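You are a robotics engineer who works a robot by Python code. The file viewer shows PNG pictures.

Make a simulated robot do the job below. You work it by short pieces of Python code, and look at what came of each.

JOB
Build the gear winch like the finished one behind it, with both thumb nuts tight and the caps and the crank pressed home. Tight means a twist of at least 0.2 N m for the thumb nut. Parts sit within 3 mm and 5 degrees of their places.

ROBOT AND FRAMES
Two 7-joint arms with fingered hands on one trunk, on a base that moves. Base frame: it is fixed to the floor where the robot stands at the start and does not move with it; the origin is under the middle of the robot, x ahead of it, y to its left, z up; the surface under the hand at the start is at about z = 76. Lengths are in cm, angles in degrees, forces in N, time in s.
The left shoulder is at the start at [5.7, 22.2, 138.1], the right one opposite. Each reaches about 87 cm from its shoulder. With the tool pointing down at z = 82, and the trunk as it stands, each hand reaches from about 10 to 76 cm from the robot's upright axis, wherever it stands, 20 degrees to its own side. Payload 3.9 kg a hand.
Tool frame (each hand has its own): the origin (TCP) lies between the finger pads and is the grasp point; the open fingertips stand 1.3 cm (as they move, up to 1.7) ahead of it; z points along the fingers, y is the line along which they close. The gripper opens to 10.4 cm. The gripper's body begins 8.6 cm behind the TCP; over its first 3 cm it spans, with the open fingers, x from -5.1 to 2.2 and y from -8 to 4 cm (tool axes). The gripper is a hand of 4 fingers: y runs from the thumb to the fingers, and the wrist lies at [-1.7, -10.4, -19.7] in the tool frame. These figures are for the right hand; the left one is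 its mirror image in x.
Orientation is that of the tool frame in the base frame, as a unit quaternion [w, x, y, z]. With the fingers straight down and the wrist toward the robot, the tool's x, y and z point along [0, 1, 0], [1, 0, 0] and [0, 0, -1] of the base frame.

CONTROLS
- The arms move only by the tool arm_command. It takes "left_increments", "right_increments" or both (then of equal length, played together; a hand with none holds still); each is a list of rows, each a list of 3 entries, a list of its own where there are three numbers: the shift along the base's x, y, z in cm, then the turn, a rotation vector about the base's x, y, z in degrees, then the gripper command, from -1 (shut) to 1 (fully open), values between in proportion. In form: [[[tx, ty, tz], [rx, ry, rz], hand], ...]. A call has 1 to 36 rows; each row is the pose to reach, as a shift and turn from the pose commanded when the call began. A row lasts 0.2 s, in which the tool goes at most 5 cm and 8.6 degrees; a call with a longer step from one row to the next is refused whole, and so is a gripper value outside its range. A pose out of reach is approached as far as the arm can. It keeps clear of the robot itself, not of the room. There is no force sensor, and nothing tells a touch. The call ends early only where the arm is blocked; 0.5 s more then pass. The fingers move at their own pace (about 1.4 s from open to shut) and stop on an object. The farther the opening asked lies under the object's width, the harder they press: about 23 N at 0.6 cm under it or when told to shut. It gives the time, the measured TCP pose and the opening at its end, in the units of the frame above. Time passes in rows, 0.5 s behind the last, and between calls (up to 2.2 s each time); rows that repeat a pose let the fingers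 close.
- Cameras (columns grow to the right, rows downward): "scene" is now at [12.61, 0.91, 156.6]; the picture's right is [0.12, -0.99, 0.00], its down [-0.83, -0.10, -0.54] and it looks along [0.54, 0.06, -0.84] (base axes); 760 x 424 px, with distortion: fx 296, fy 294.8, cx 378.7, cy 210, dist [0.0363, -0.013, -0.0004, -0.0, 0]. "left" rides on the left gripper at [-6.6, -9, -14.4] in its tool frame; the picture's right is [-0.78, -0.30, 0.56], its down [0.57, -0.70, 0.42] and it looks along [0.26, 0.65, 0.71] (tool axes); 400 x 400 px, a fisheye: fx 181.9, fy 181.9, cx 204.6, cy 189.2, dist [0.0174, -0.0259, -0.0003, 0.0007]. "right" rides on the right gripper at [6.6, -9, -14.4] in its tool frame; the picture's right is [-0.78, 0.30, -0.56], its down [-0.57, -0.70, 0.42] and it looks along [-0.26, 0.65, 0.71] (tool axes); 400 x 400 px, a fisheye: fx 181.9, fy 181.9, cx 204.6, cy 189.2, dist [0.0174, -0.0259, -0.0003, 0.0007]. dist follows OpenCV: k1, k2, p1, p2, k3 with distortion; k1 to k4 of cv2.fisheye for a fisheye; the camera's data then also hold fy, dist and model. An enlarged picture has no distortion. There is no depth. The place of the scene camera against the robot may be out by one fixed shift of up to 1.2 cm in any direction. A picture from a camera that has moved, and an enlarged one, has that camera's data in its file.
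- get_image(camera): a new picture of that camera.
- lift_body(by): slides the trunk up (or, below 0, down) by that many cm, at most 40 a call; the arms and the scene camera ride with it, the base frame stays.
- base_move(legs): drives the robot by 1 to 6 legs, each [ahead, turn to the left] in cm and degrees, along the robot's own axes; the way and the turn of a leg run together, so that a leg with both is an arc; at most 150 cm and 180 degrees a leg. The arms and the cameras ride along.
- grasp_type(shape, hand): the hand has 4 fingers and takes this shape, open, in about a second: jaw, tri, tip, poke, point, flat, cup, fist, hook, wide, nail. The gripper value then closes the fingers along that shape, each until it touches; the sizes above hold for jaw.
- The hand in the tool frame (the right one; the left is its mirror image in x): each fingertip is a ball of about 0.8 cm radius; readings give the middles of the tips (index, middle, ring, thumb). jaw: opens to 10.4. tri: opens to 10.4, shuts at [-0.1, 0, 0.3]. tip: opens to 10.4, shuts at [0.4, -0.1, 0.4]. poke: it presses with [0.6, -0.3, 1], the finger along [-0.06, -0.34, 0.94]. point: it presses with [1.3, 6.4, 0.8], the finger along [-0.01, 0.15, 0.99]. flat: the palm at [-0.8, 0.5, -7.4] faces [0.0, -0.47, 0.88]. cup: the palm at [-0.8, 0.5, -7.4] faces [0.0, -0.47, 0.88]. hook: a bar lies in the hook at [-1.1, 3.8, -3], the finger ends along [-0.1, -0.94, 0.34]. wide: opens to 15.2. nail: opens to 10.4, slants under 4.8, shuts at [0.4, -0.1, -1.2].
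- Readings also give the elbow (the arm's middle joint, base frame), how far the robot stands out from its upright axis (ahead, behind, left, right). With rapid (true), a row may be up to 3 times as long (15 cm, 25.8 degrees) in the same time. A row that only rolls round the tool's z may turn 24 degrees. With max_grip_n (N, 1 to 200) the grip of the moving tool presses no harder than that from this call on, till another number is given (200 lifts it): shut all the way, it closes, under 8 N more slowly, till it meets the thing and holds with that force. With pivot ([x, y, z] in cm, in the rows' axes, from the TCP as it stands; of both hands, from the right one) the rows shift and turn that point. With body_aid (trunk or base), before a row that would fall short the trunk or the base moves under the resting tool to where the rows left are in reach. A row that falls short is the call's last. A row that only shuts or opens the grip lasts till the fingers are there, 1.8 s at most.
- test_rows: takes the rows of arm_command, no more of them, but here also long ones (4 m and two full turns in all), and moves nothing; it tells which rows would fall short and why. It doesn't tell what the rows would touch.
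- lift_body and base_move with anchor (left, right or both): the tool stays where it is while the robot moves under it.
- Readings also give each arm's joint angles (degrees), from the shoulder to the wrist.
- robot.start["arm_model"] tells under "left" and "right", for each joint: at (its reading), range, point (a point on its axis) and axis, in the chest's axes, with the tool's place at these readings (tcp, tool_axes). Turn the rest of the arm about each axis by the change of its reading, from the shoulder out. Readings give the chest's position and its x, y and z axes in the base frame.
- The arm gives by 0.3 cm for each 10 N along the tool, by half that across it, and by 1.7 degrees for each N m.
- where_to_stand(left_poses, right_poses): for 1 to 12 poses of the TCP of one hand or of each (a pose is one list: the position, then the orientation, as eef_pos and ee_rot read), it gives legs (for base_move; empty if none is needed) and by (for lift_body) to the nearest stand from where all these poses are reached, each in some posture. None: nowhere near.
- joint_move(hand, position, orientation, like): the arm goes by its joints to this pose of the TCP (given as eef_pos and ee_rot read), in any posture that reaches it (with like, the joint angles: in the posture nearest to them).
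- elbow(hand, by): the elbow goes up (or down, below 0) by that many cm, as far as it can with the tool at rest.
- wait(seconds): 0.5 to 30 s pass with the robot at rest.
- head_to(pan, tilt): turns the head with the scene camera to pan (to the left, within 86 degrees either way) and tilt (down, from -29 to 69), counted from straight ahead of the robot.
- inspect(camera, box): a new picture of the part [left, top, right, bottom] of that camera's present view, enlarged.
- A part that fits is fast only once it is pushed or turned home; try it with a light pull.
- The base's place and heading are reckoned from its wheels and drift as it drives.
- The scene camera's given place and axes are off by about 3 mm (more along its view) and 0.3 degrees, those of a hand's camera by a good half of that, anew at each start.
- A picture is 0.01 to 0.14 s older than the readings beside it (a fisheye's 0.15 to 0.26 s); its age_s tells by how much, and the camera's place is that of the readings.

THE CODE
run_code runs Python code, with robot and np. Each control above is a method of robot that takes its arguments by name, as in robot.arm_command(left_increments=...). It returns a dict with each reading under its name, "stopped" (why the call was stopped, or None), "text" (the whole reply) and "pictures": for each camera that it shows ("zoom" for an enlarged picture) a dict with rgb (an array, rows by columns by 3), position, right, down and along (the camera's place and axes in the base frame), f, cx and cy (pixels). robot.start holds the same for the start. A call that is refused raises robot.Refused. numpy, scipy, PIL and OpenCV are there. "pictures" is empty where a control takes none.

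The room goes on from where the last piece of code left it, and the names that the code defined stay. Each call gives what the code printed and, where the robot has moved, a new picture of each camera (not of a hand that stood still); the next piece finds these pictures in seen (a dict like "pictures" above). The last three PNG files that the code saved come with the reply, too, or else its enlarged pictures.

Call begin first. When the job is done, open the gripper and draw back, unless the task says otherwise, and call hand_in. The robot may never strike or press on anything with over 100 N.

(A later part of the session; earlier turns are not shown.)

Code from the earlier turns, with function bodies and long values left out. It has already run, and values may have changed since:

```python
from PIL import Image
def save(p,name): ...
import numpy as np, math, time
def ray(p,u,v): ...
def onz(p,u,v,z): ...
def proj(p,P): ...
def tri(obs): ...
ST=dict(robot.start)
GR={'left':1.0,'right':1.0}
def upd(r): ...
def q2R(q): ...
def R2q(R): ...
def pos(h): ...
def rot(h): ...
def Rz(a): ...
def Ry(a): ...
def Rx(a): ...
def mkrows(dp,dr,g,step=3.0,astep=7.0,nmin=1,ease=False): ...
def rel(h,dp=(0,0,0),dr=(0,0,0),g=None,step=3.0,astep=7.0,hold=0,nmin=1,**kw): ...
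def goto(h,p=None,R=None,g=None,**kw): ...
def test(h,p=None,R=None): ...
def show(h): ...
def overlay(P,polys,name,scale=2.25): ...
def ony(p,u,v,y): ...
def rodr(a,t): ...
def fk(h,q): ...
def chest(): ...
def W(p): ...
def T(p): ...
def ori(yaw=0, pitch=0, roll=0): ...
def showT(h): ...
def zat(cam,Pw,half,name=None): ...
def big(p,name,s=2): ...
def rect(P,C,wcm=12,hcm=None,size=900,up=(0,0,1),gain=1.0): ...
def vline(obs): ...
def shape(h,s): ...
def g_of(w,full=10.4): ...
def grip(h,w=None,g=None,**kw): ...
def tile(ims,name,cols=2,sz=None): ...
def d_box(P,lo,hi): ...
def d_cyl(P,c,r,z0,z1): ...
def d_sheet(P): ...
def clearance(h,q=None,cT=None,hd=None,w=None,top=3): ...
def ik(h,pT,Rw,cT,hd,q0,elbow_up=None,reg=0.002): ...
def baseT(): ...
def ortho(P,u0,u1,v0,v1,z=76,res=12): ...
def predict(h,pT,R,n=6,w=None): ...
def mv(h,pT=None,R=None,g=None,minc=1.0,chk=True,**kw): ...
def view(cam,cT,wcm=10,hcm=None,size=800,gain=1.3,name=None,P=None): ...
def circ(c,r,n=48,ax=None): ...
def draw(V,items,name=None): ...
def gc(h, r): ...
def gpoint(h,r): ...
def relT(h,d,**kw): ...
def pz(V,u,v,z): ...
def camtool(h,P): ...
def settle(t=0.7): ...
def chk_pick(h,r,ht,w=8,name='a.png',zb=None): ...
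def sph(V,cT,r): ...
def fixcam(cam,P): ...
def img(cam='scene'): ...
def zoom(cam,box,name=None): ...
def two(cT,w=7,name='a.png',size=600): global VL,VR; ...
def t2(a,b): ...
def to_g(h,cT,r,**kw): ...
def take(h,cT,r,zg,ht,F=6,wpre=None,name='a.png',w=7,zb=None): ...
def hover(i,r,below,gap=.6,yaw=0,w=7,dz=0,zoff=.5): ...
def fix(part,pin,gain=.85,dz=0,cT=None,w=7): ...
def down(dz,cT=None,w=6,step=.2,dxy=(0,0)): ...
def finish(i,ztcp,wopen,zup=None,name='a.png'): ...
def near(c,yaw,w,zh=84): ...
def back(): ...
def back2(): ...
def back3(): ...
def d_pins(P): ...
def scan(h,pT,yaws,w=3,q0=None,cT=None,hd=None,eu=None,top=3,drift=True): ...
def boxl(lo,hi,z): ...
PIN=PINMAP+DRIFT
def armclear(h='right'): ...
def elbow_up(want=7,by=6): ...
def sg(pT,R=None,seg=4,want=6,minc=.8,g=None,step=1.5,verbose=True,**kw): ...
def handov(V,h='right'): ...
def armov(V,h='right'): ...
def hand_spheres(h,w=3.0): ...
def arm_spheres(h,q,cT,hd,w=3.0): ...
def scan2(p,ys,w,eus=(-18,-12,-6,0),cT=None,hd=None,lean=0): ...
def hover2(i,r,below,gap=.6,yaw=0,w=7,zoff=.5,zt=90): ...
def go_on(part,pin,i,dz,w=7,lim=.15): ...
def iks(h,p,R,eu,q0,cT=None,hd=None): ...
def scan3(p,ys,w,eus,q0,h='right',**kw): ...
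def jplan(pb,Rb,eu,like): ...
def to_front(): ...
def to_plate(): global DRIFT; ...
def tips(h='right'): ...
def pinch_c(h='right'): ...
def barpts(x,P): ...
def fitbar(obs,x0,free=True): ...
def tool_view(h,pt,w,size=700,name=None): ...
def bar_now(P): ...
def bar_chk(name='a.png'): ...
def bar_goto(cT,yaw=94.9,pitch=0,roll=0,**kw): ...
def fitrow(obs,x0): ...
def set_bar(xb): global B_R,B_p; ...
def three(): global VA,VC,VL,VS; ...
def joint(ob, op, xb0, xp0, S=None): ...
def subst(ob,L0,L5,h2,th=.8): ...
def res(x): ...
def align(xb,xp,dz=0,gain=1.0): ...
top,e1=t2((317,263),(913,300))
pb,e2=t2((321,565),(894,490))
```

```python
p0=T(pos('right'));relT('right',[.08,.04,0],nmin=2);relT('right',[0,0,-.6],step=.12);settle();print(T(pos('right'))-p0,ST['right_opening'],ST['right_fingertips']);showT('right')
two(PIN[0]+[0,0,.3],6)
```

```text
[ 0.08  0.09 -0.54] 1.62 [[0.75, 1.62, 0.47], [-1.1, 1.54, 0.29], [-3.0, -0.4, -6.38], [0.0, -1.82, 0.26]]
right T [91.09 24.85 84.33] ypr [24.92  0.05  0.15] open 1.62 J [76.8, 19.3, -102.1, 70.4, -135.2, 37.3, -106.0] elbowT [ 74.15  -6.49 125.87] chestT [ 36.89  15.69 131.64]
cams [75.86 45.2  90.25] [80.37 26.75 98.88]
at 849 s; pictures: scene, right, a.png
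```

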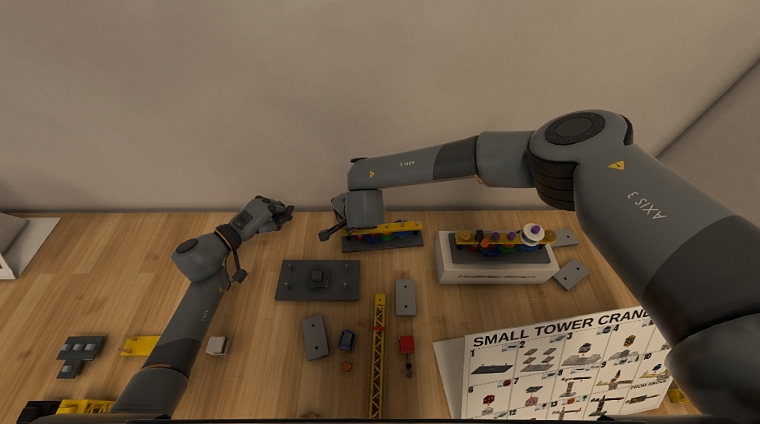

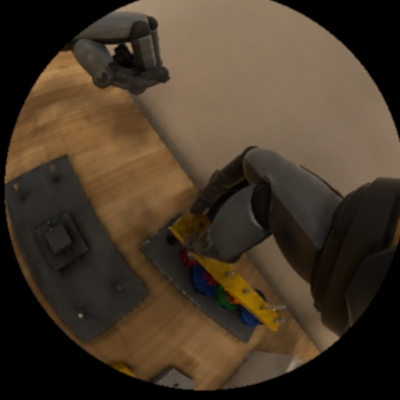

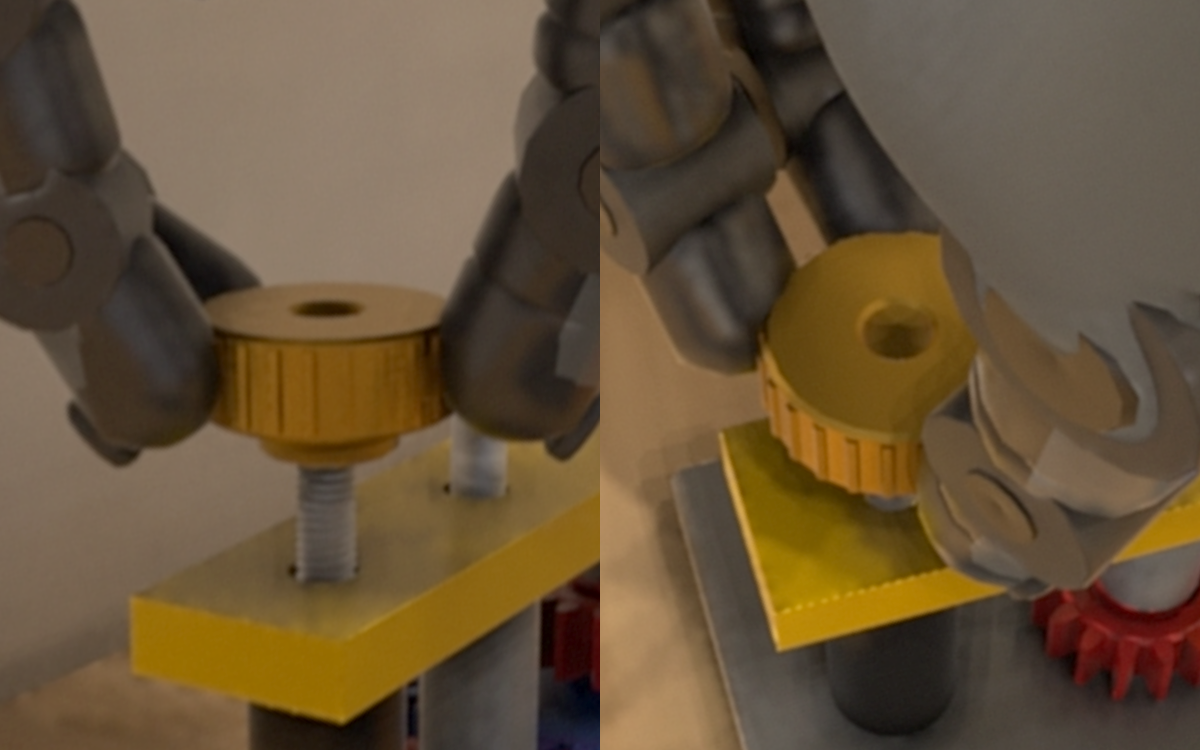

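```python
def side(i,w=5,size=400,zc=82.9,cam='left'): return view(cam,[PIN[i][0]-.2,PIN[i][1],zc],w,w,size)
Vs=[side(0)]
for k in range(3):
    relT('right',[0,0,-.2],step=.1);settle();print(T(pos('right')),ST['right_fingertips']);Vs.append(side(0))
tile(Vs,'a.png',4,400)
```

```text
[90.98 24.9  84.22] [[0.75, 1.62, 0.47], [-1.1, 1.54, 0.29], [-3.0, -0.4, -6.38], [0.0, -1.82, 0.26]]
[91.09 24.83 83.97] [[0.75, 1.62, 0.47], [-1.1, 1.54, 0.29], [-3.0, -0.4, -6.38], [0.0, -1.82, 0.26]]
[91.13 24.93 83.69] [[0.75, 1.62, 0.47], [-1.1, 1.54, 0.29], [-3.0, -0.4, -6.38], [0.08, -1.94, 0.24]]
at 854 s; pictures: scene, right, a.png
```

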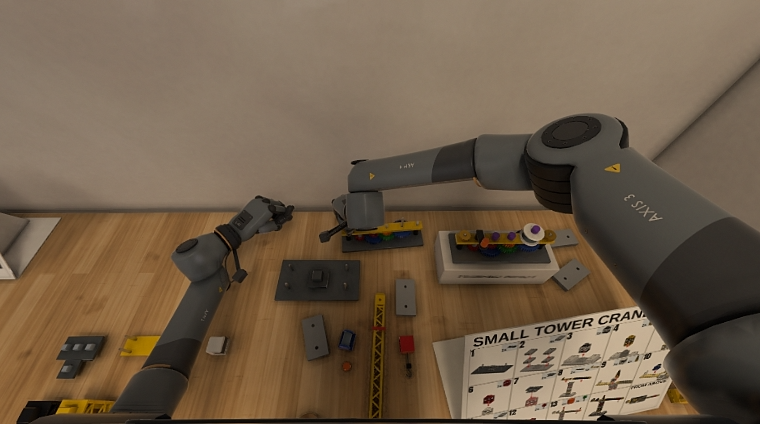

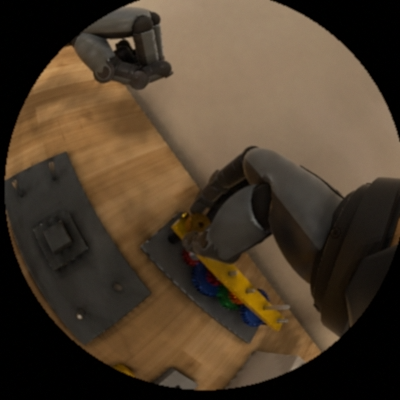

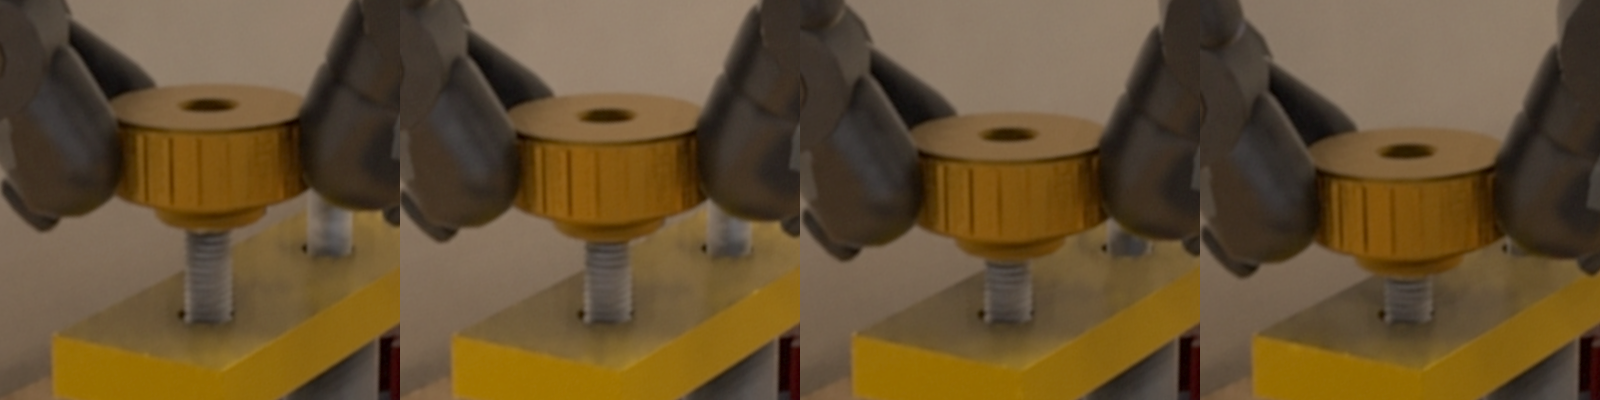

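```python
Vs=[]
for k in range(3):
    relT('right',[0,0,-.16],step=.08);settle();print(T(pos('right')),ST['right_fingertips']);Vs.append(side(0))
tile(Vs,'a.png',3,400)
```

```text
[91.07 24.97 83.49] [[0.8, 1.65, 0.45], [-1.1, 1.54, 0.29], [-3.0, -0.4, -6.38], [-0.04, -1.96, 0.32]]
[91.29 24.85 83.47] [[0.8, 1.57, 0.35], [-1.1, 1.54, 0.29], [-3.0, -0.4, -6.38], [-0.04, -1.96, 0.32]]
[91.29 24.84 83.43] [[0.8, 1.57, 0.35], [-1.1, 1.54, 0.29], [-3.0, -0.4, -6.38], [-0.04, -1.96, 0.32]]
at 858 s; pictures: scene, right, a.png
```

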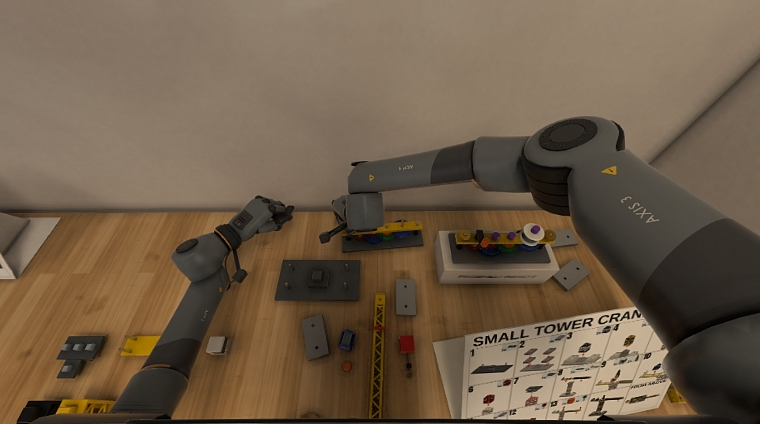

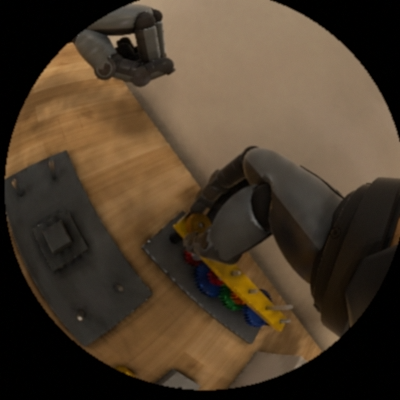

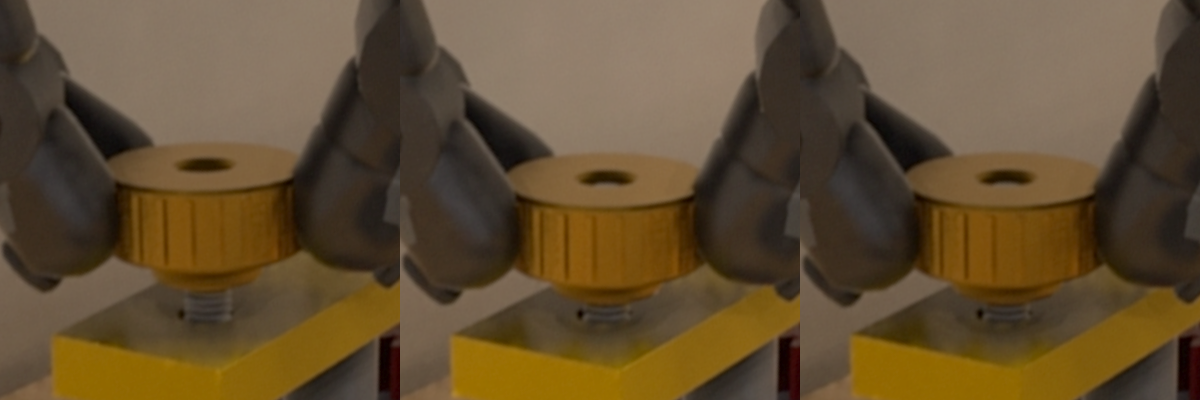

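```python
def yawT(h='right'):
    y=T(rot(h).apply([0,1,0]));return math.degrees(math.atan2(y[1],y[0]))
def turn(da,h='right',dp=(0,0,0),astep=6,c=(-.13,0,.35),hold=0):
    n=max(2,int(math.ceil(abs(da)/astep)));pv=rot(h).apply(c)
    rows=[[list(W(dp)*i/n),[0,0,da*i/n],GR[h]] for i in range(1,n+1)];rows+=[rows[-1]]*hold
    r=upd(robot.arm_command(**{h+'_increments':rows},pivot=[float(x) for x in pv]))
    if r.get('stopped'):print('STOP',r['stopped'])
    return r
print(test('right',pos('right'),ori(-25))[:60],predict('right',T(pos('right')),ori(-25)))
V0=side(0,7,500)
turn(-50);settle();showT('right');print(ST['right_fingertips'])
tile([V0,side(0,7,500)],'a.png',2,500)
```

```text
every row is in reach
right fingertips at the last pose, as  (((7.2, 'back', 'hand9'), 0.0), 0.0, array([  72.,    4.,  -94.,   54., -137.,   71.,  -71.]))
right T [91.23 24.9  83.32] ypr [-25.24   0.07   0.09] open 1.79 J [71.7, 3.7, -94.0, 54.0, -137.6, 71.1, -71.5] elbowT [ 71.81   0.32 121.75] chestT [ 36.83  15.69 131.69]
[[0.8, 1.57, 0.35], [-1.09, 1.53, 0.43], [-3.0, -0.4, -6.38], [0.08, -1.91, 0.3]]
at 861 s; pictures: scene, right, a.png
```

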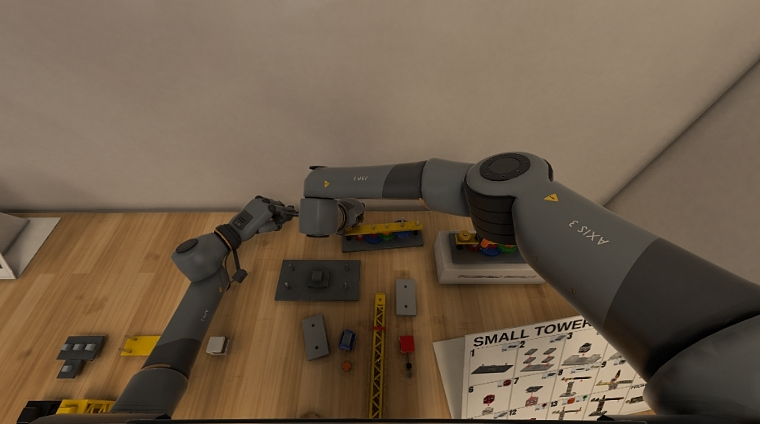

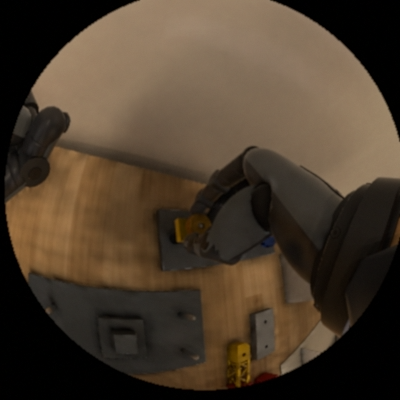

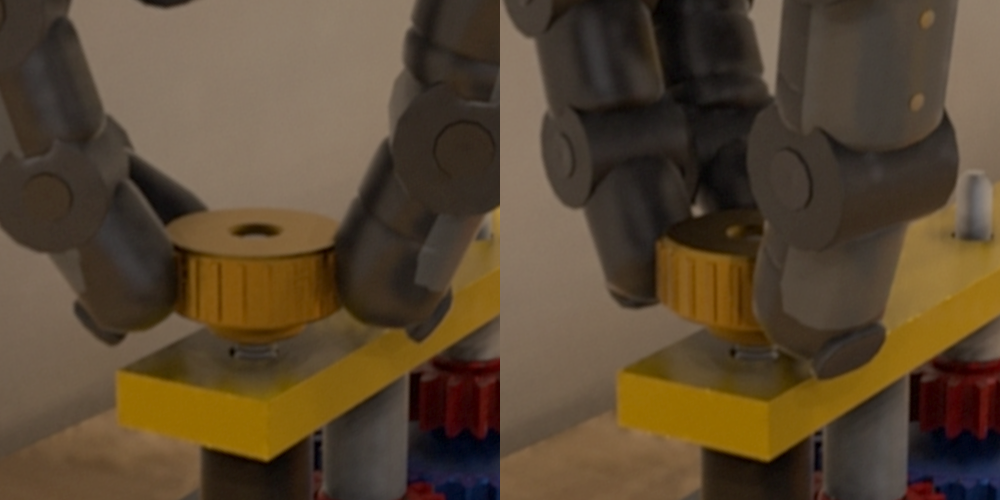

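```python
import cv2
def circum(h='right'):
    t=tips(h)[[0,1,3]];A=2*(t[1:,:2]-t[0,:2]);b=(t[1:,:2]**2).sum(1)-(t[0,:2]**2).sum();c=np.linalg.solve(A,b)
    return np.r_[c,t[:,2].mean()],np.linalg.norm(t[0,:2]-c)
AX,rr=circum();print(AX,rr,gpoint('right',1.1))
CN=np.array([-.13,0,.35])
def gp(h='right'): return T(pos(h)+rot(h).apply(CN))
def reset(y0,zc,wo=2.8):
    grip('right',wo)
    R=ori(y0);p=np.array([AX[0],AX[1],zc])-T(R.apply(CN))
    dr=(R*rot('right').inv()).as_rotvec(degrees=True);rel('right',W(p-T(pos('right'))),dr,astep=7.5);settle(.5)
    d=np.array([AX[0],AX[1],zc])-gp()
    if np.linalg.norm(d)>.17: relT('right',d*.8,nmin=2);settle(.5)
def platepic(): 
    V=view('left',[89.5,3.5,77],6,6,300);return cv2.cvtColor(V['rgb'].astype(np.uint8),cv2.COLOR_RGB2GRAY).astype(np.float32)
def stroke(y0,y1,zc,F,press=.08,pic=None):
    reset(y0,zc);V=pic() if pic else None
    grip('right',g=-1,max_grip_n=F);settle(.5);c0,r0=circum();t0=np.array(ST['right_fingertips'])
    turn(y1-y0,dp=(0,0,-press));settle(.5);c1,r1=circum();t1=np.array(ST['right_fingertips'])
    print('ax',c0,c1,'r',round(r0,2),round(r1,2),'yaw',round(yawT(),1),'dx',(t1-t0)[[0,1,3],0].round(2),'x',t1[[0,1,3],0])
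    return V,(c0+c1)/2
P0=platepic();Vs=[]
for k in range(3):
    V,c=stroke(33,-25,83.0,8,pic=lambda:side(0,5,400));Vs.append(V);AX[:2]=.6*AX[:2]+.4*c[:2]
    sh=np.array(cv2.phaseCorrelate(P0,platepic())[0])/50;print('plate',sh.round(2))
    if np.abs(sh).max()>.4:break
reset(33,83.0);Vs.append(side(0,5,400));tile(Vs,'a.png',4,400)
view('left',[89.5,3.5,77],6,6,300,name='b.png');
```

```text
[91.13 24.82 82.96] 1.8638434803156245 [91.27 24.71 82.97]
ax [91.11 24.86 82.84] [91.23 24.81 82.89] r 1.88 1.79 yaw -24.9 dx [ 0.    0.   -0.08] x [ 0.81 -1.08 -0.07]
plate [-0.01 -0.01]
ax [91.21 24.87 83.01] [91.24 24.89 83.06] r 1.86 1.86 yaw -25.5 dx [0. 0. 0.] x [ 0.8  -1.02 -0.04]
plate [-0.01 -0.01]
ax [91.18 24.85 83.03] [91.18 24.75 82.97] r 1.89 1.84 yaw -24.7 dx [-0.03 -0.04  0.  ] x [ 0.78 -1.17  0.02]
plate [ 0. -0.]
at 892 s; pictures: scene, right, a.png, b.png
```

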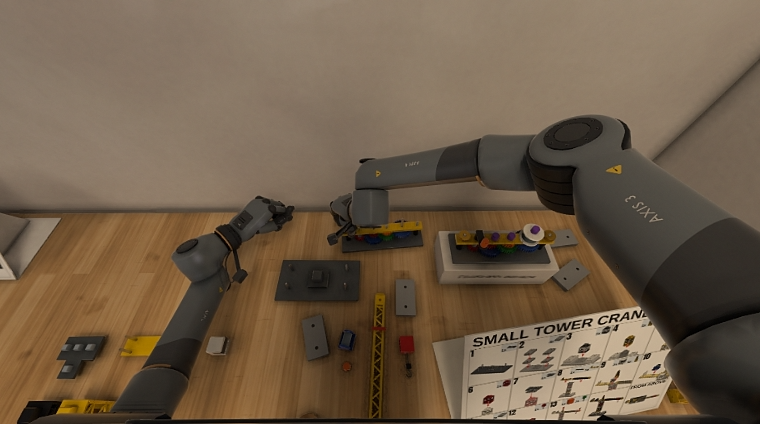

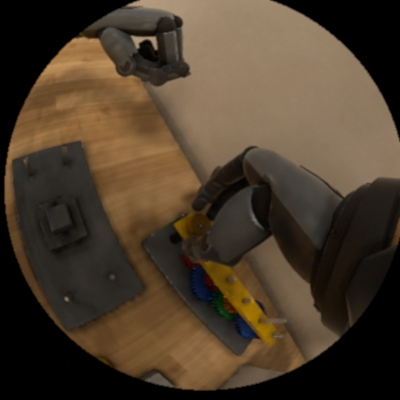

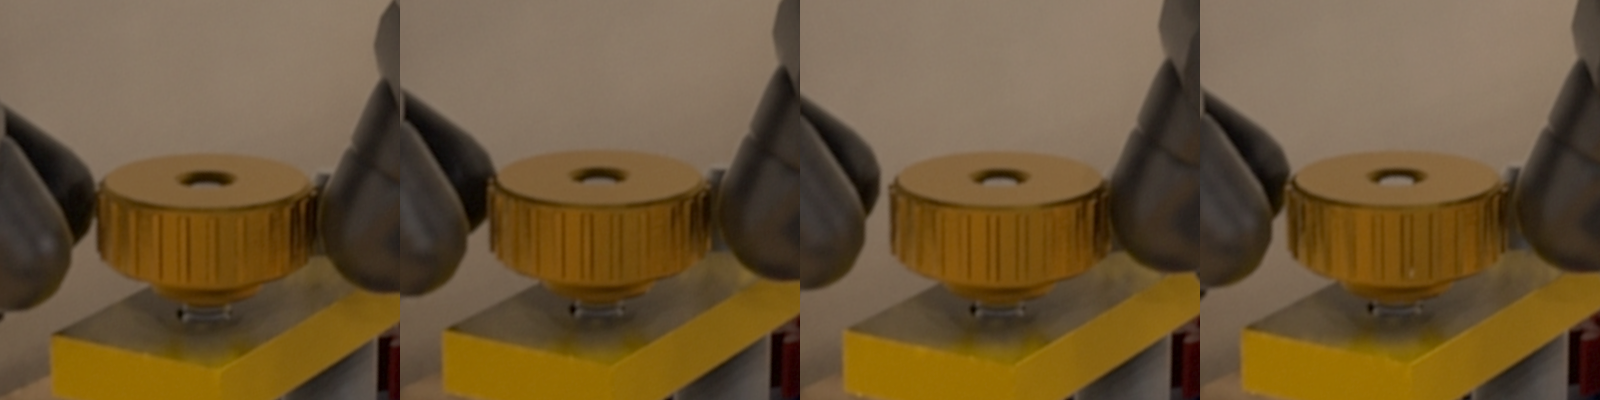

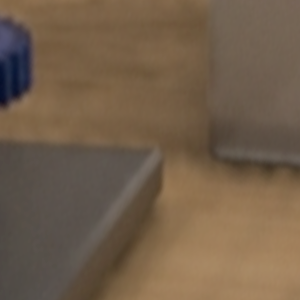

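```python
TP=platepic()[125:200,110:185].copy()
def platemove():
    m=cv2.matchTemplate(platepic(),TP,cv2.TM_CCOEFF_NORMED);_,s,_,l=cv2.minMaxLoc(m);return (np.array(l)-[110,125])/50,round(s,2)
def batch(n,y0,y1,zc,F,i,lim=.3):
    Vs=[];last=platemove()[0]
    for k in range(n):
        V,c=stroke(y0,y1,zc,F,pic=lambda:side(i,5,400));Vs.append(V);AX[:2]=.6*AX[:2]+.4*c[:2]
        sh,s=platemove();print('   plate',sh.round(2),s)
        if np.abs(sh-last).max()>lim or s<.8:break
        last=sh
    reset(y0,zc);Vs.append(side(i,5,400));tile(Vs,'a.png',4,400)
batch(7,33,-25,82.9,8,0)
```

```text
ax [91.29 24.66 82.78] [91.08 24.8  82.9 ] r 1.87 1.87 yaw -24.8 dx [ 0.    0.   -0.14] x [ 0.78 -1.16 -0.13]
   plate [ 0.   -0.02] 0.79
at 904 s; pictures: scene, a.png
```

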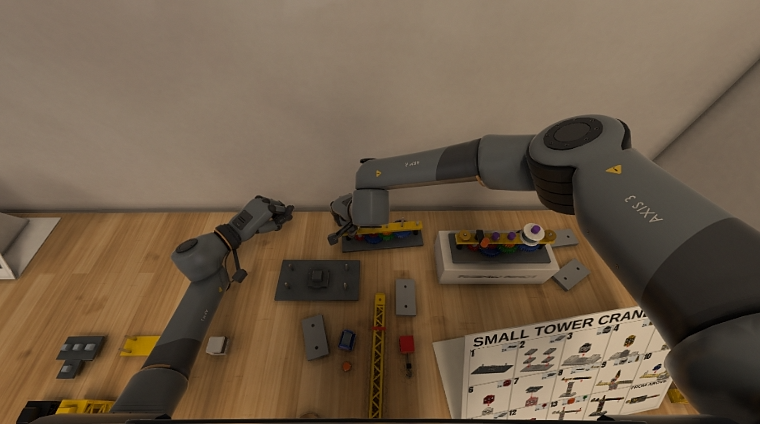

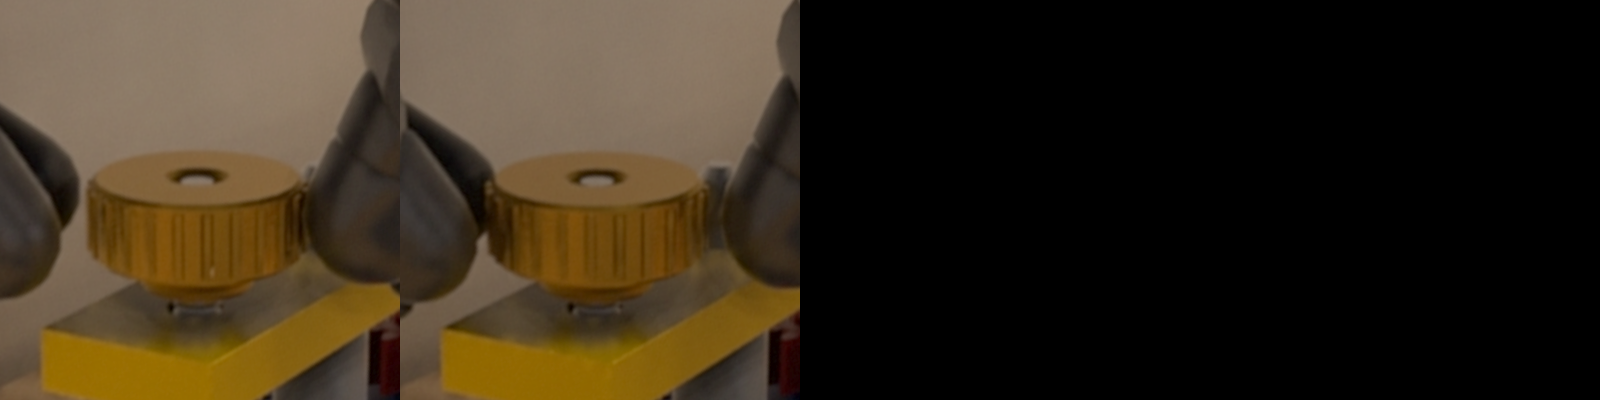

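```python
def stroke2(y0,y1,F,press=.08,astep=6):
    grip('right',g=-1,max_grip_n=F);settle(.5);c0,r0=circum();t0=np.array(ST['right_fingertips'])
    turn(y1-y0,dp=(0,0,-press),astep=astep);settle(.5);c1,r1=circum();t1=np.array(ST['right_fingertips'])
    print('ax',c0,c1,'r',round(r0,2),round(r1,2),'yaw',round(yawT(),1),'dx',(t1-t0)[[0,1,3],0].round(2),'x',t1[[0,1,3],0],end=' ')
    return (c0+c1)/2
def batch(n,y0,y1,zc,F,i,lim=.3,pm=None,sd=None):
    pm=pm or platemove;sd=sd or (lambda:side(i,5,400))
    Vs=[sd()];last=pm()[0]
    for k in range(n):
        c=stroke2(y0,y1,F);AX[:2]=.6*AX[:2]+.4*c[:2]
        reset(y0,zc);Vs.append(sd())
        sh,s=pm();print('plate',sh.round(2),s)
        if np.abs(sh-last).max()>lim or s<.75:break
        last=sh
    tile(Vs,'a.png',4,400)
batch(7,33,-25,82.9,8,0)
```

```text
ax [91.13 24.74 82.8 ] [91.21 24.78 82.89] r 1.84 1.78 yaw -25.3 dx [ 0.   -0.04 -0.08] x [ 0.71 -1.11 -0.11] plate [0. 0.] 0.98
ax [91.2  24.72 82.8 ] [91.13 24.85 82.75] r 1.85 1.86 yaw -24.8 dx [ 0.   -0.07  0.03] x [ 0.88 -1.16 -0.07] plate [ 0.   -0.02] 0.99
ax [91.27 24.72 82.76] [91.13 24.71 82.95] r 1.89 1.89 yaw -24.8 dx [-0.01  0.03  0.  ] x [ 0.77 -1.12 -0.11] plate [0. 0.] 0.98
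ax [91.16 24.65 82.98] [91.12 24.79 83.01] r 1.87 1.87 yaw -25.2 dx [0. 0. 0.] x [ 0.78 -1.13  0.06] plate [0. 0.] 0.97
ax [91.13 24.88 82.79] [90.99 24.64 82.79] r 1.93 1.87 yaw -24.9 dx [0.04 0.01 0.08] x [ 0.8  -1.15 -0.05] plate [ 0.   -0.02] 0.99
ax [91.24 24.7  82.9 ] [91.08 24.76 82.81] r 1.9 1.9 yaw -25.0 dx [0. 0. 0.] x [ 0.79 -1.1  -0.04] plate [0. 0.] 0.97
ax [91.06 24.83 82.79] [91.02 24.81 82.9 ] r 1.86 1.83 yaw -24.8 dx [ 0.1   0.   -0.08] x [ 0.84 -1.11 -0.1 ] plate [0. 0.] 0.98
at 967 s; pictures: scene, a.png
```

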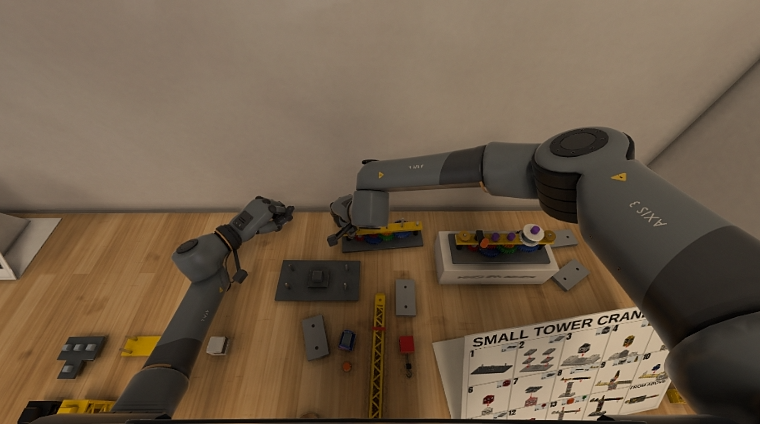

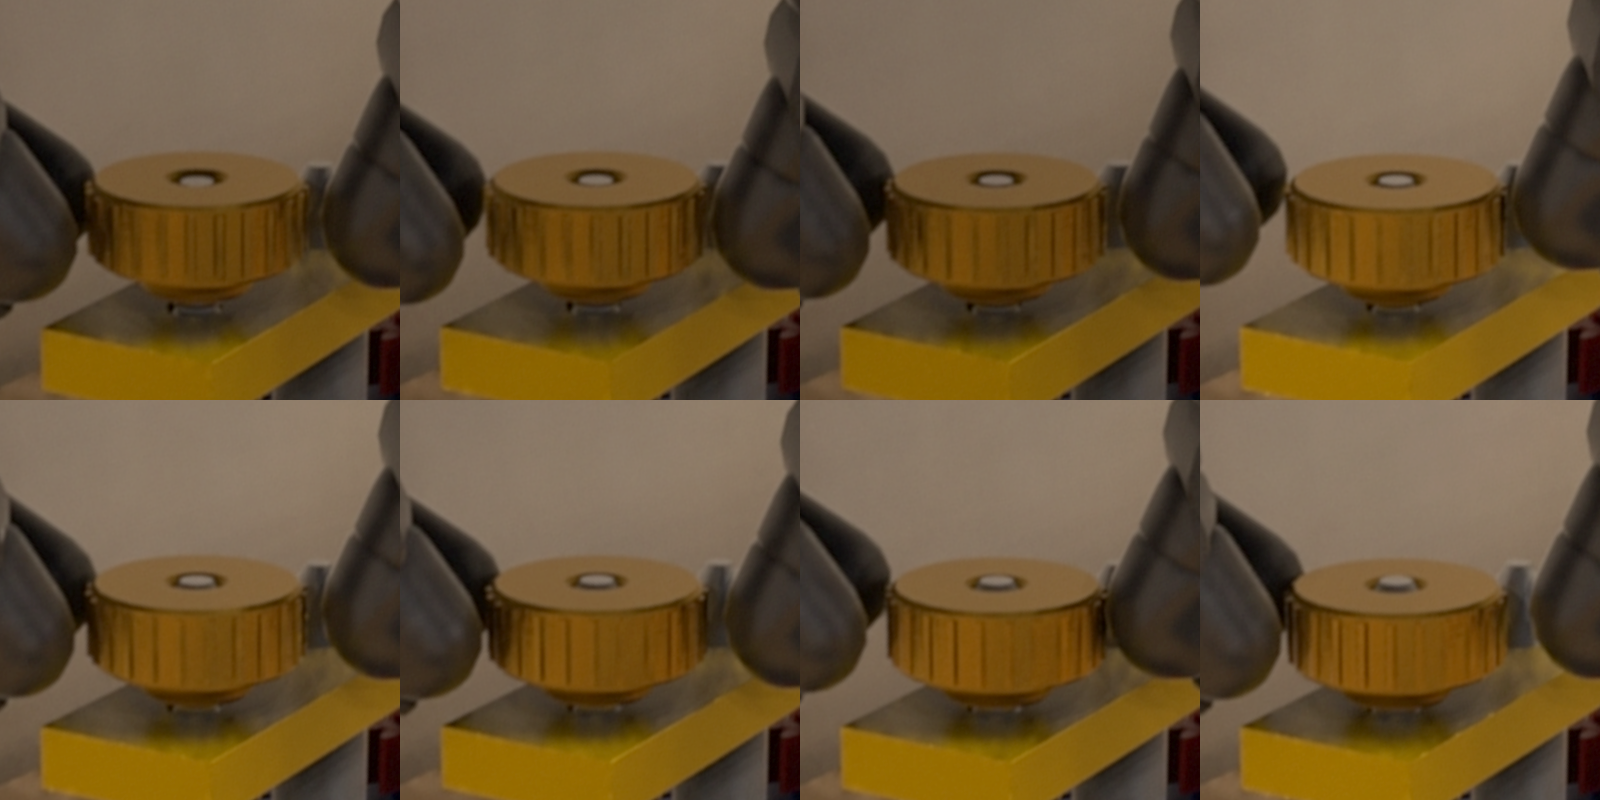

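```python
batch(11,33,-25,82.72,8,0)
```

```text
ax [91.14 24.7  83.  ] [91.19 24.82 82.92] r 1.91 1.81 yaw -25.2 dx [0.03 0.05 0.05] x [ 0.81 -1.07  0.08] plate [ 0.02 -0.02] 0.97
ax [91.09 24.83 82.61] [91.15 24.87 82.66] r 1.92 1.87 yaw -25.2 dx [ 0.01 -0.05  0.03] x [ 0.86 -1.16  0.03] plate [0. 0.] 0.99
ax [91.19 24.68 82.76] [91.21 24.85 82.54] r 1.9 1.86 yaw -25.0 dx [0.   0.08 0.  ] x [ 0.78 -1.06 -0.01] plate [0. 0.] 0.97
ax [91.16 24.79 82.66] [91.05 24.8  82.65] r 1.9 1.9 yaw -25.0 dx [0.   0.   0.07] x [ 0.79 -1.12 -0.01] plate [0. 0.] 0.99
ax [91.19 24.66 82.89] [91.11 24.72 82.63] r 1.92 1.88 yaw -24.9 dx [0.   0.   0.07] x [ 0.81 -1.15  0.06] plate [0. 0.] 0.98
ax [91.14 24.67 82.78] [91.   24.93 82.81] r 1.95 1.9 yaw -25.5 dx [-0.04 -0.06  0.  ] x [ 0.77 -1.09 -0.02] plate [0. 0.] 0.98
ax [91.16 24.71 82.7 ] [91.11 24.64 82.61] r 1.87 1.87 yaw -24.5 dx [-0.03  0.    0.06] x [ 0.74 -1.09 -0.04] plate [0.02 0.  ] 0.98
ax [91.2  24.72 82.62] [91.14 24.95 82.65] r 1.88 1.9 yaw -25.1 dx [0.02 0.   0.  ] x [ 0.79 -1.04  0.02] plate [0. 0.] 0.98
ax [91.   24.86 82.61] [91.29 24.89 82.5 ] r 1.87 1.87 yaw -25.5 dx [0. 0. 0.] x [ 0.82 -1.08  0.  ] plate [0. 0.] 0.97
ax [91.22 24.89 82.55] [91.04 24.79 82.62] r 1.84 1.81 yaw -25.2 dx [0.07 0.   0.  ] x [ 0.81 -1.04  0.  ] plate [0. 0.] 0.97
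ax [91.25 24.78 82.49] [91.16 24.78 82.58] r 1.93 1.87 yaw -24.8 dx [-0.11  0.03  0.  ] x [ 0.82 -1.07  0.07] plate [0. 0.] 0.97
at 1067 s; pictures: scene, a.png
```

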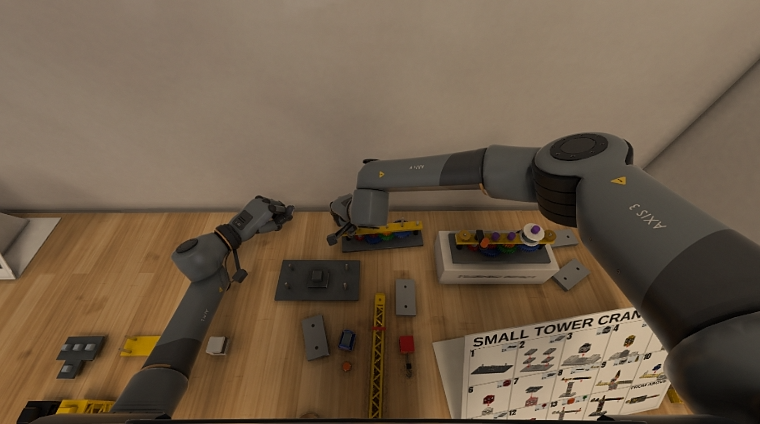

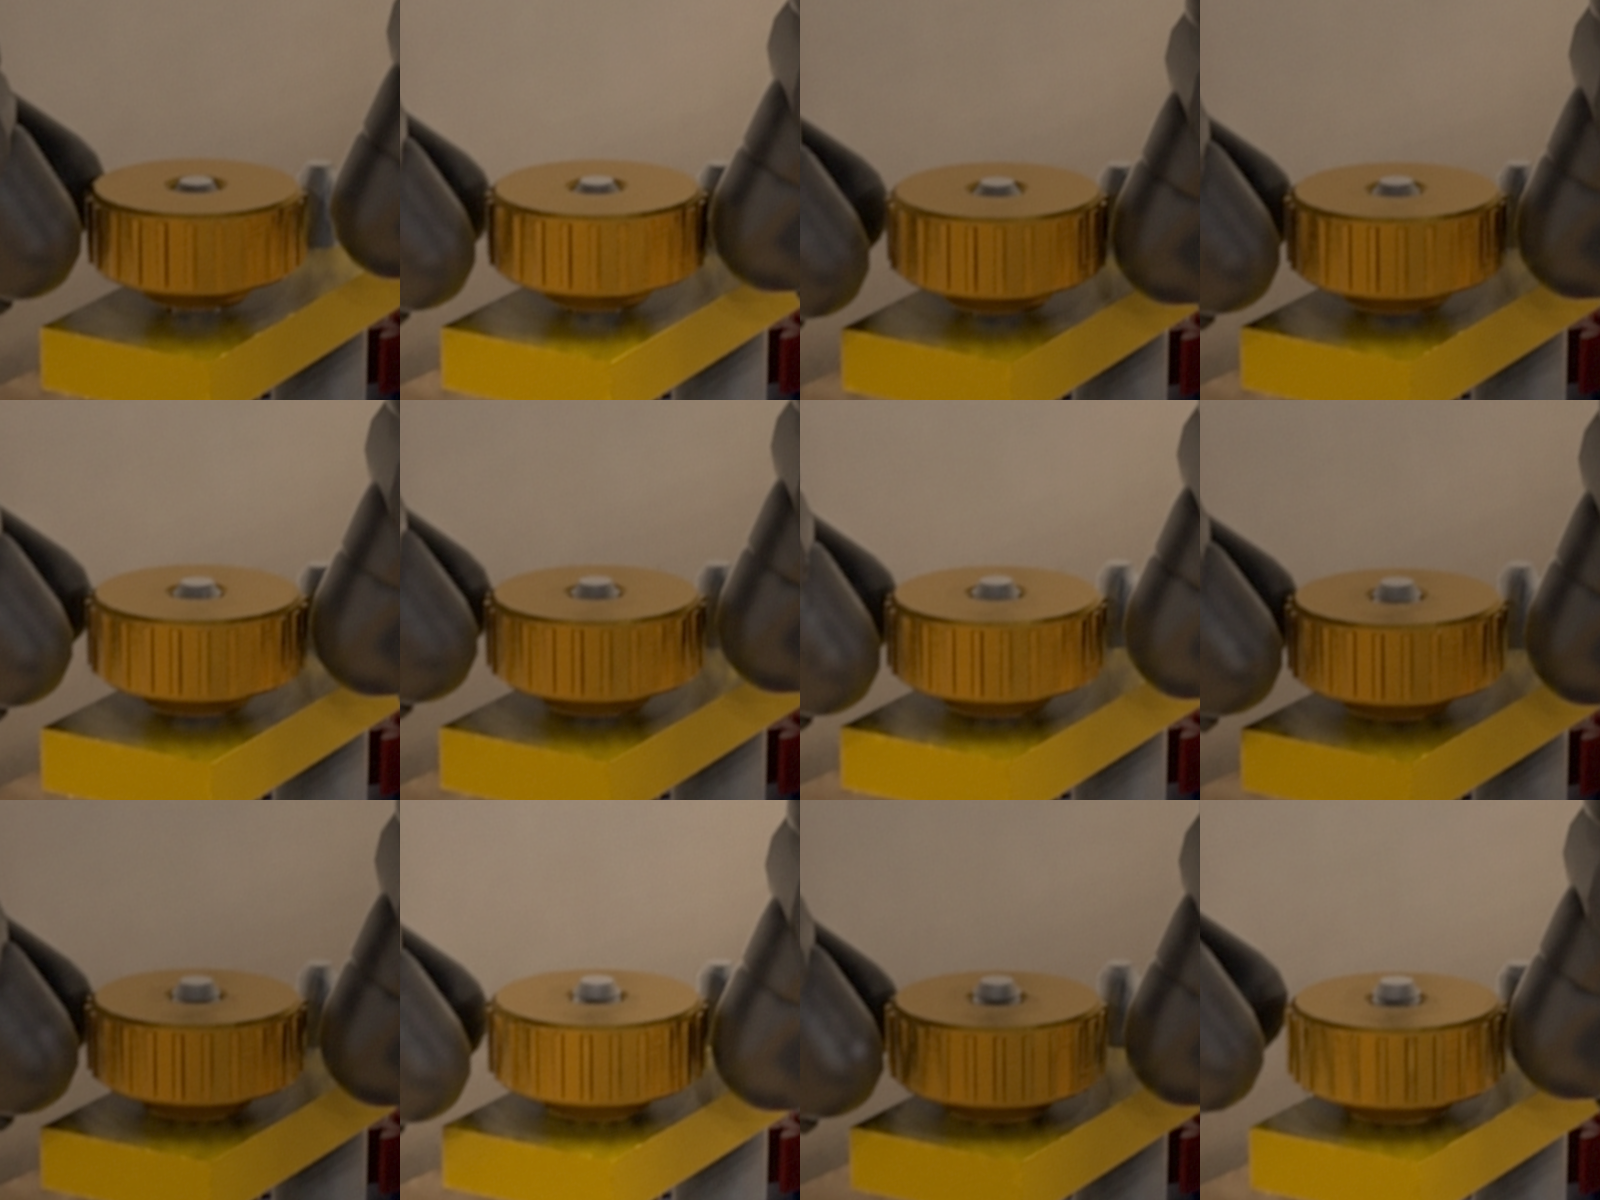

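```python
def knurl(i=0,z=82.3,cam='left',c=None):
    c=c if c is not None else [PIN[i][0]-.1,PIN[i][1]+.05,z]
    V=view(cam,c,4,2.4,600);return V
def track(n,da,F,i=0,kn=None,pm=None,grab=True):
    kn=kn or (lambda:knurl(i));pm=pm or platemove
    if grab: grip('right',g=-1,max_grip_n=F);settle(.5)
    Vs=[kn()];y0=yawT()
    for k in range(n):
        turn(da,astep=2.5);settle(.5);Vs.append(kn());t=np.array(ST['right_fingertips'])[[0,1,3]]
        sh,s=pm();print(k,'yaw',round(yawT()-y0,1),'tips',t[:,:2].ravel(),'plate',sh,s)
        if np.abs(sh).max()>.5 and s>.75:break
    S=np.vstack([V['rgb'][150:230] for V in Vs]);Image.fromarray(np.hstack([S]).astype(np.uint8)).resize((1200,S.shape[0]*2)).save('b.png');tile([Vs[0],Vs[-1]],'a.png');return Vs
Vs=track(6,-4,8)
```

```text
0 yaw -3.6 tips [ 0.76  1.64 -1.11  1.55  0.01 -1.88] plate [0. 0.] 0.97
1 yaw -7.8 tips [ 0.76  1.64 -1.11  1.55  0.01 -1.88] plate [0. 0.] 0.97
2 yaw -11.9 tips [ 0.76  1.64 -1.11  1.55  0.01 -1.88] plate [0. 0.] 0.97
3 yaw -16.0 tips [ 0.76  1.64 -1.11  1.55  0.01 -1.88] plate [0. 0.] 0.96
4 yaw -20.0 tips [ 0.76  1.64 -1.11  1.55  0.01 -1.88] plate [0.   0.02] 0.95
5 yaw -23.9 tips [ 0.76  1.64 -1.11  1.55  0.01 -1.88] plate [0.   0.02] 0.96
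at 1076 s; pictures: scene, right, b.png, a.png
```

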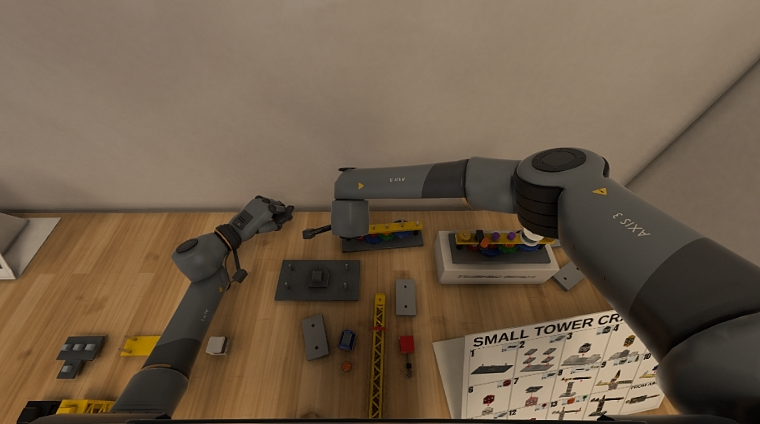

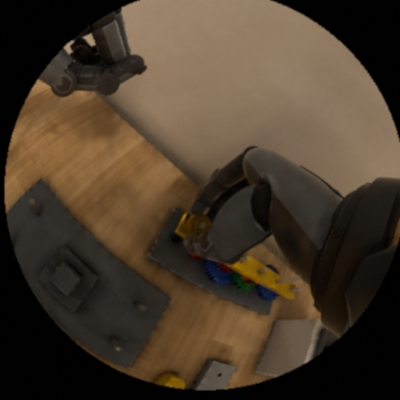

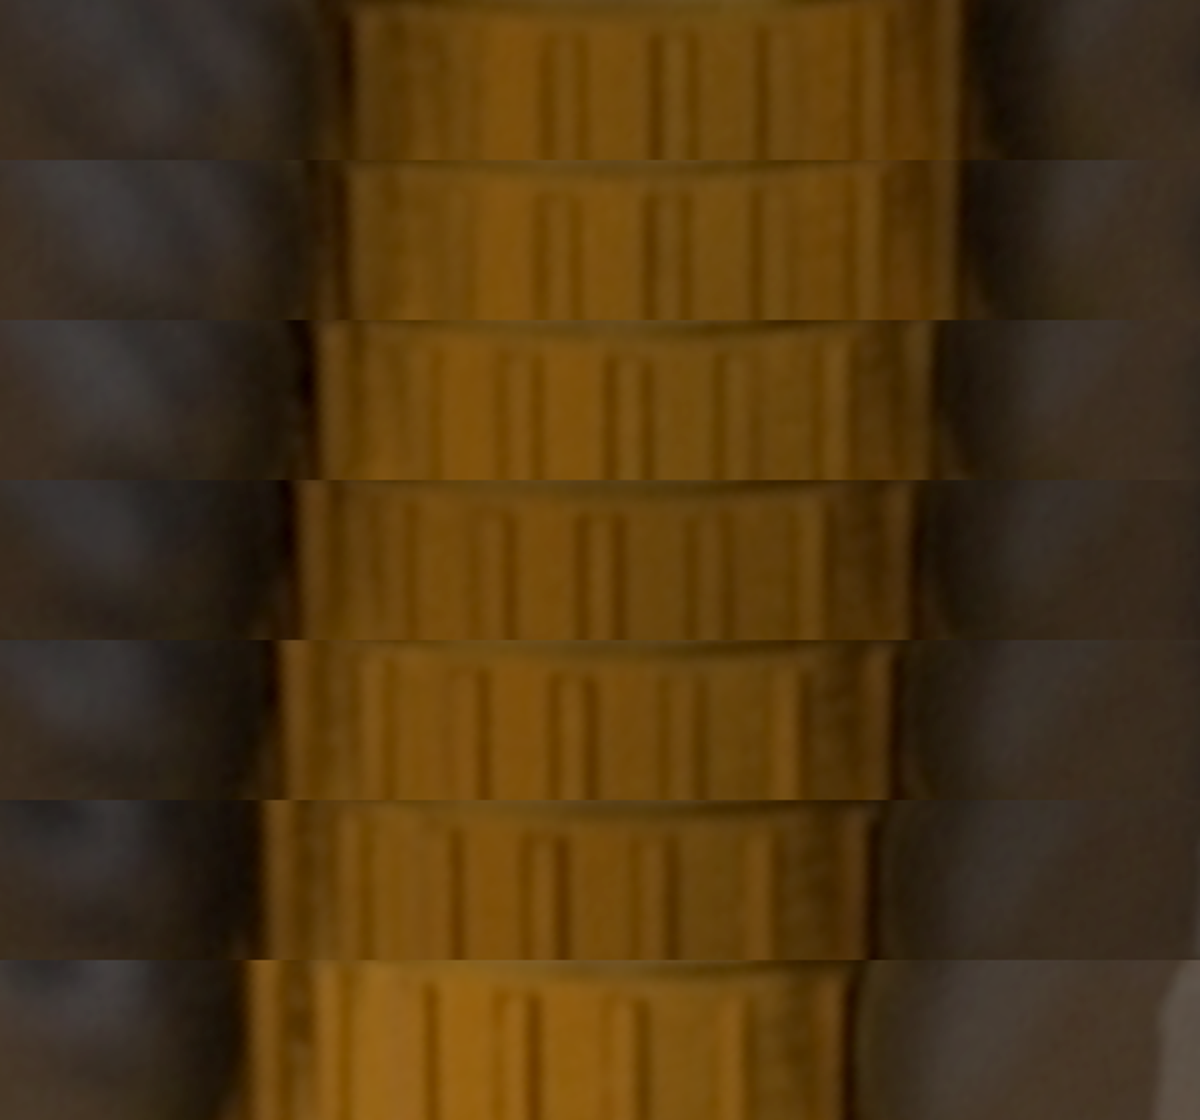

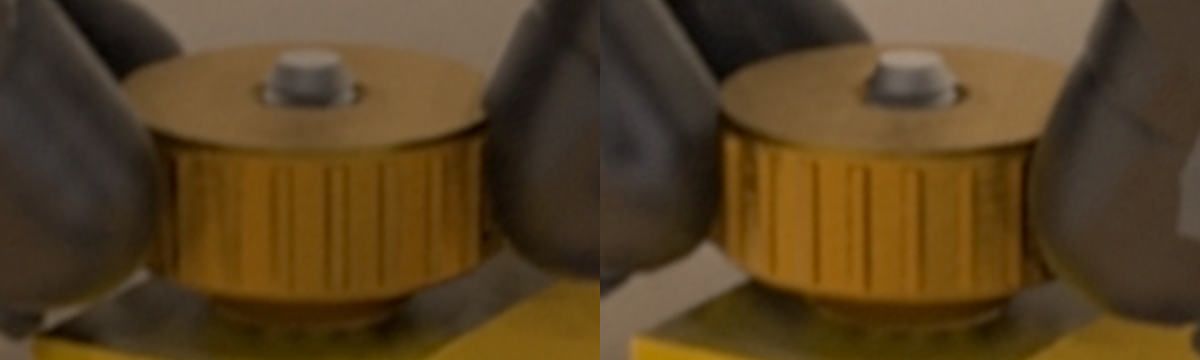

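```python
turn(-25-yawT());settle(.5)
def tstroke(y0,y1,zc,F,i=0,da=-5,kn=None,pm=None,rs=True):
    kn=kn or (lambda:knurl(i));pm=pm or platemove
    if rs: reset(y0,zc)
    p0=pm()[0]
    grip('right',g=-1,max_grip_n=F);settle(.5)
    Vs=[kn()];log=[];n=int(round((y1-y0)/da));ya=yawT()
    for k in range(n):
        turn(da,astep=2.5);settle(.5);Vs.append(kn());t=np.array(ST['right_fingertips'])[[0,1,3]];sh,s=pm()
        log.append((round(yawT()-ya,1),*t[:,0].tolist(),*(sh.round(2).tolist()),s))
        if np.abs(sh-p0).max()>.4 and s>.8:break
    for l in log[1::2]+log[-1:]:print(l)
    return np.vstack([V['rgb'][160:215,100:520] for V in Vs]).astype(np.uint8)
def strips(SS,name='a.png'):
    H=max(s.shape[0] for s in SS);Image.fromarray(np.hstack([np.pad(s,((0,H-s.shape[0]),(0,6),(0,0))) for s in SS])).save(name)
SS=[tstroke(33,-22,82.7,8) for k in range(3)];strips(SS)
```

```text
(-9.3, 0.83, -1.12, 0.04, 0.0, -0.02, 0.99)
(-19.6, 0.83, -1.12, 0.04, 0.0, 0.0, 0.95)
(-29.4, 0.83, -1.12, 0.02, 0.0, 0.0, 0.96)
(-39.6, 0.83, -1.16, -0.17, 0.02, -0.02, 0.93)
(-49.9, 0.78, -1.16, 0.14, 0.02, 0.0, 0.85)
(-54.5, 0.78, -1.07, 0.02, -0.04, 0.1, 0.81)
(-9.8, 0.82, -1.07, -0.12, 0.1, -0.06, 0.98)
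(-19.7, 0.77, -1.07, -0.03, 0.1, -0.02, 0.94)
(-29.8, 0.79, -1.08, -0.01, 0.04, -0.04, 0.96)
(-39.6, 0.72, -1.12, -0.09, 0.04, -0.06, 0.95)
(-49.7, 0.82, -1.01, 0.06, 0.06, -0.06, 0.85)
(-54.6, 0.82, -1.01, 0.06, 0.06, -0.06, 0.82)
(-9.9, 0.83, -1.08, -0.09, 0.04, -0.04, 0.99)
(-19.8, 0.82, -1.06, -0.03, 0.02, 0.06, 0.95)
(-29.9, 0.82, -1.05, -0.03, 0.02, 0.06, 0.94)
(-40.1, 0.78, -1.15, 0.04, 0.02, 0.04, 0.95)
(-50.2, 0.78, -1.02, -0.01, 0.02, -0.06, 0.86)
(-54.8, 0.78, -1.02, -0.11, -0.02, 0.04, 0.8)
at 1137 s; pictures: scene, right, a.png
```

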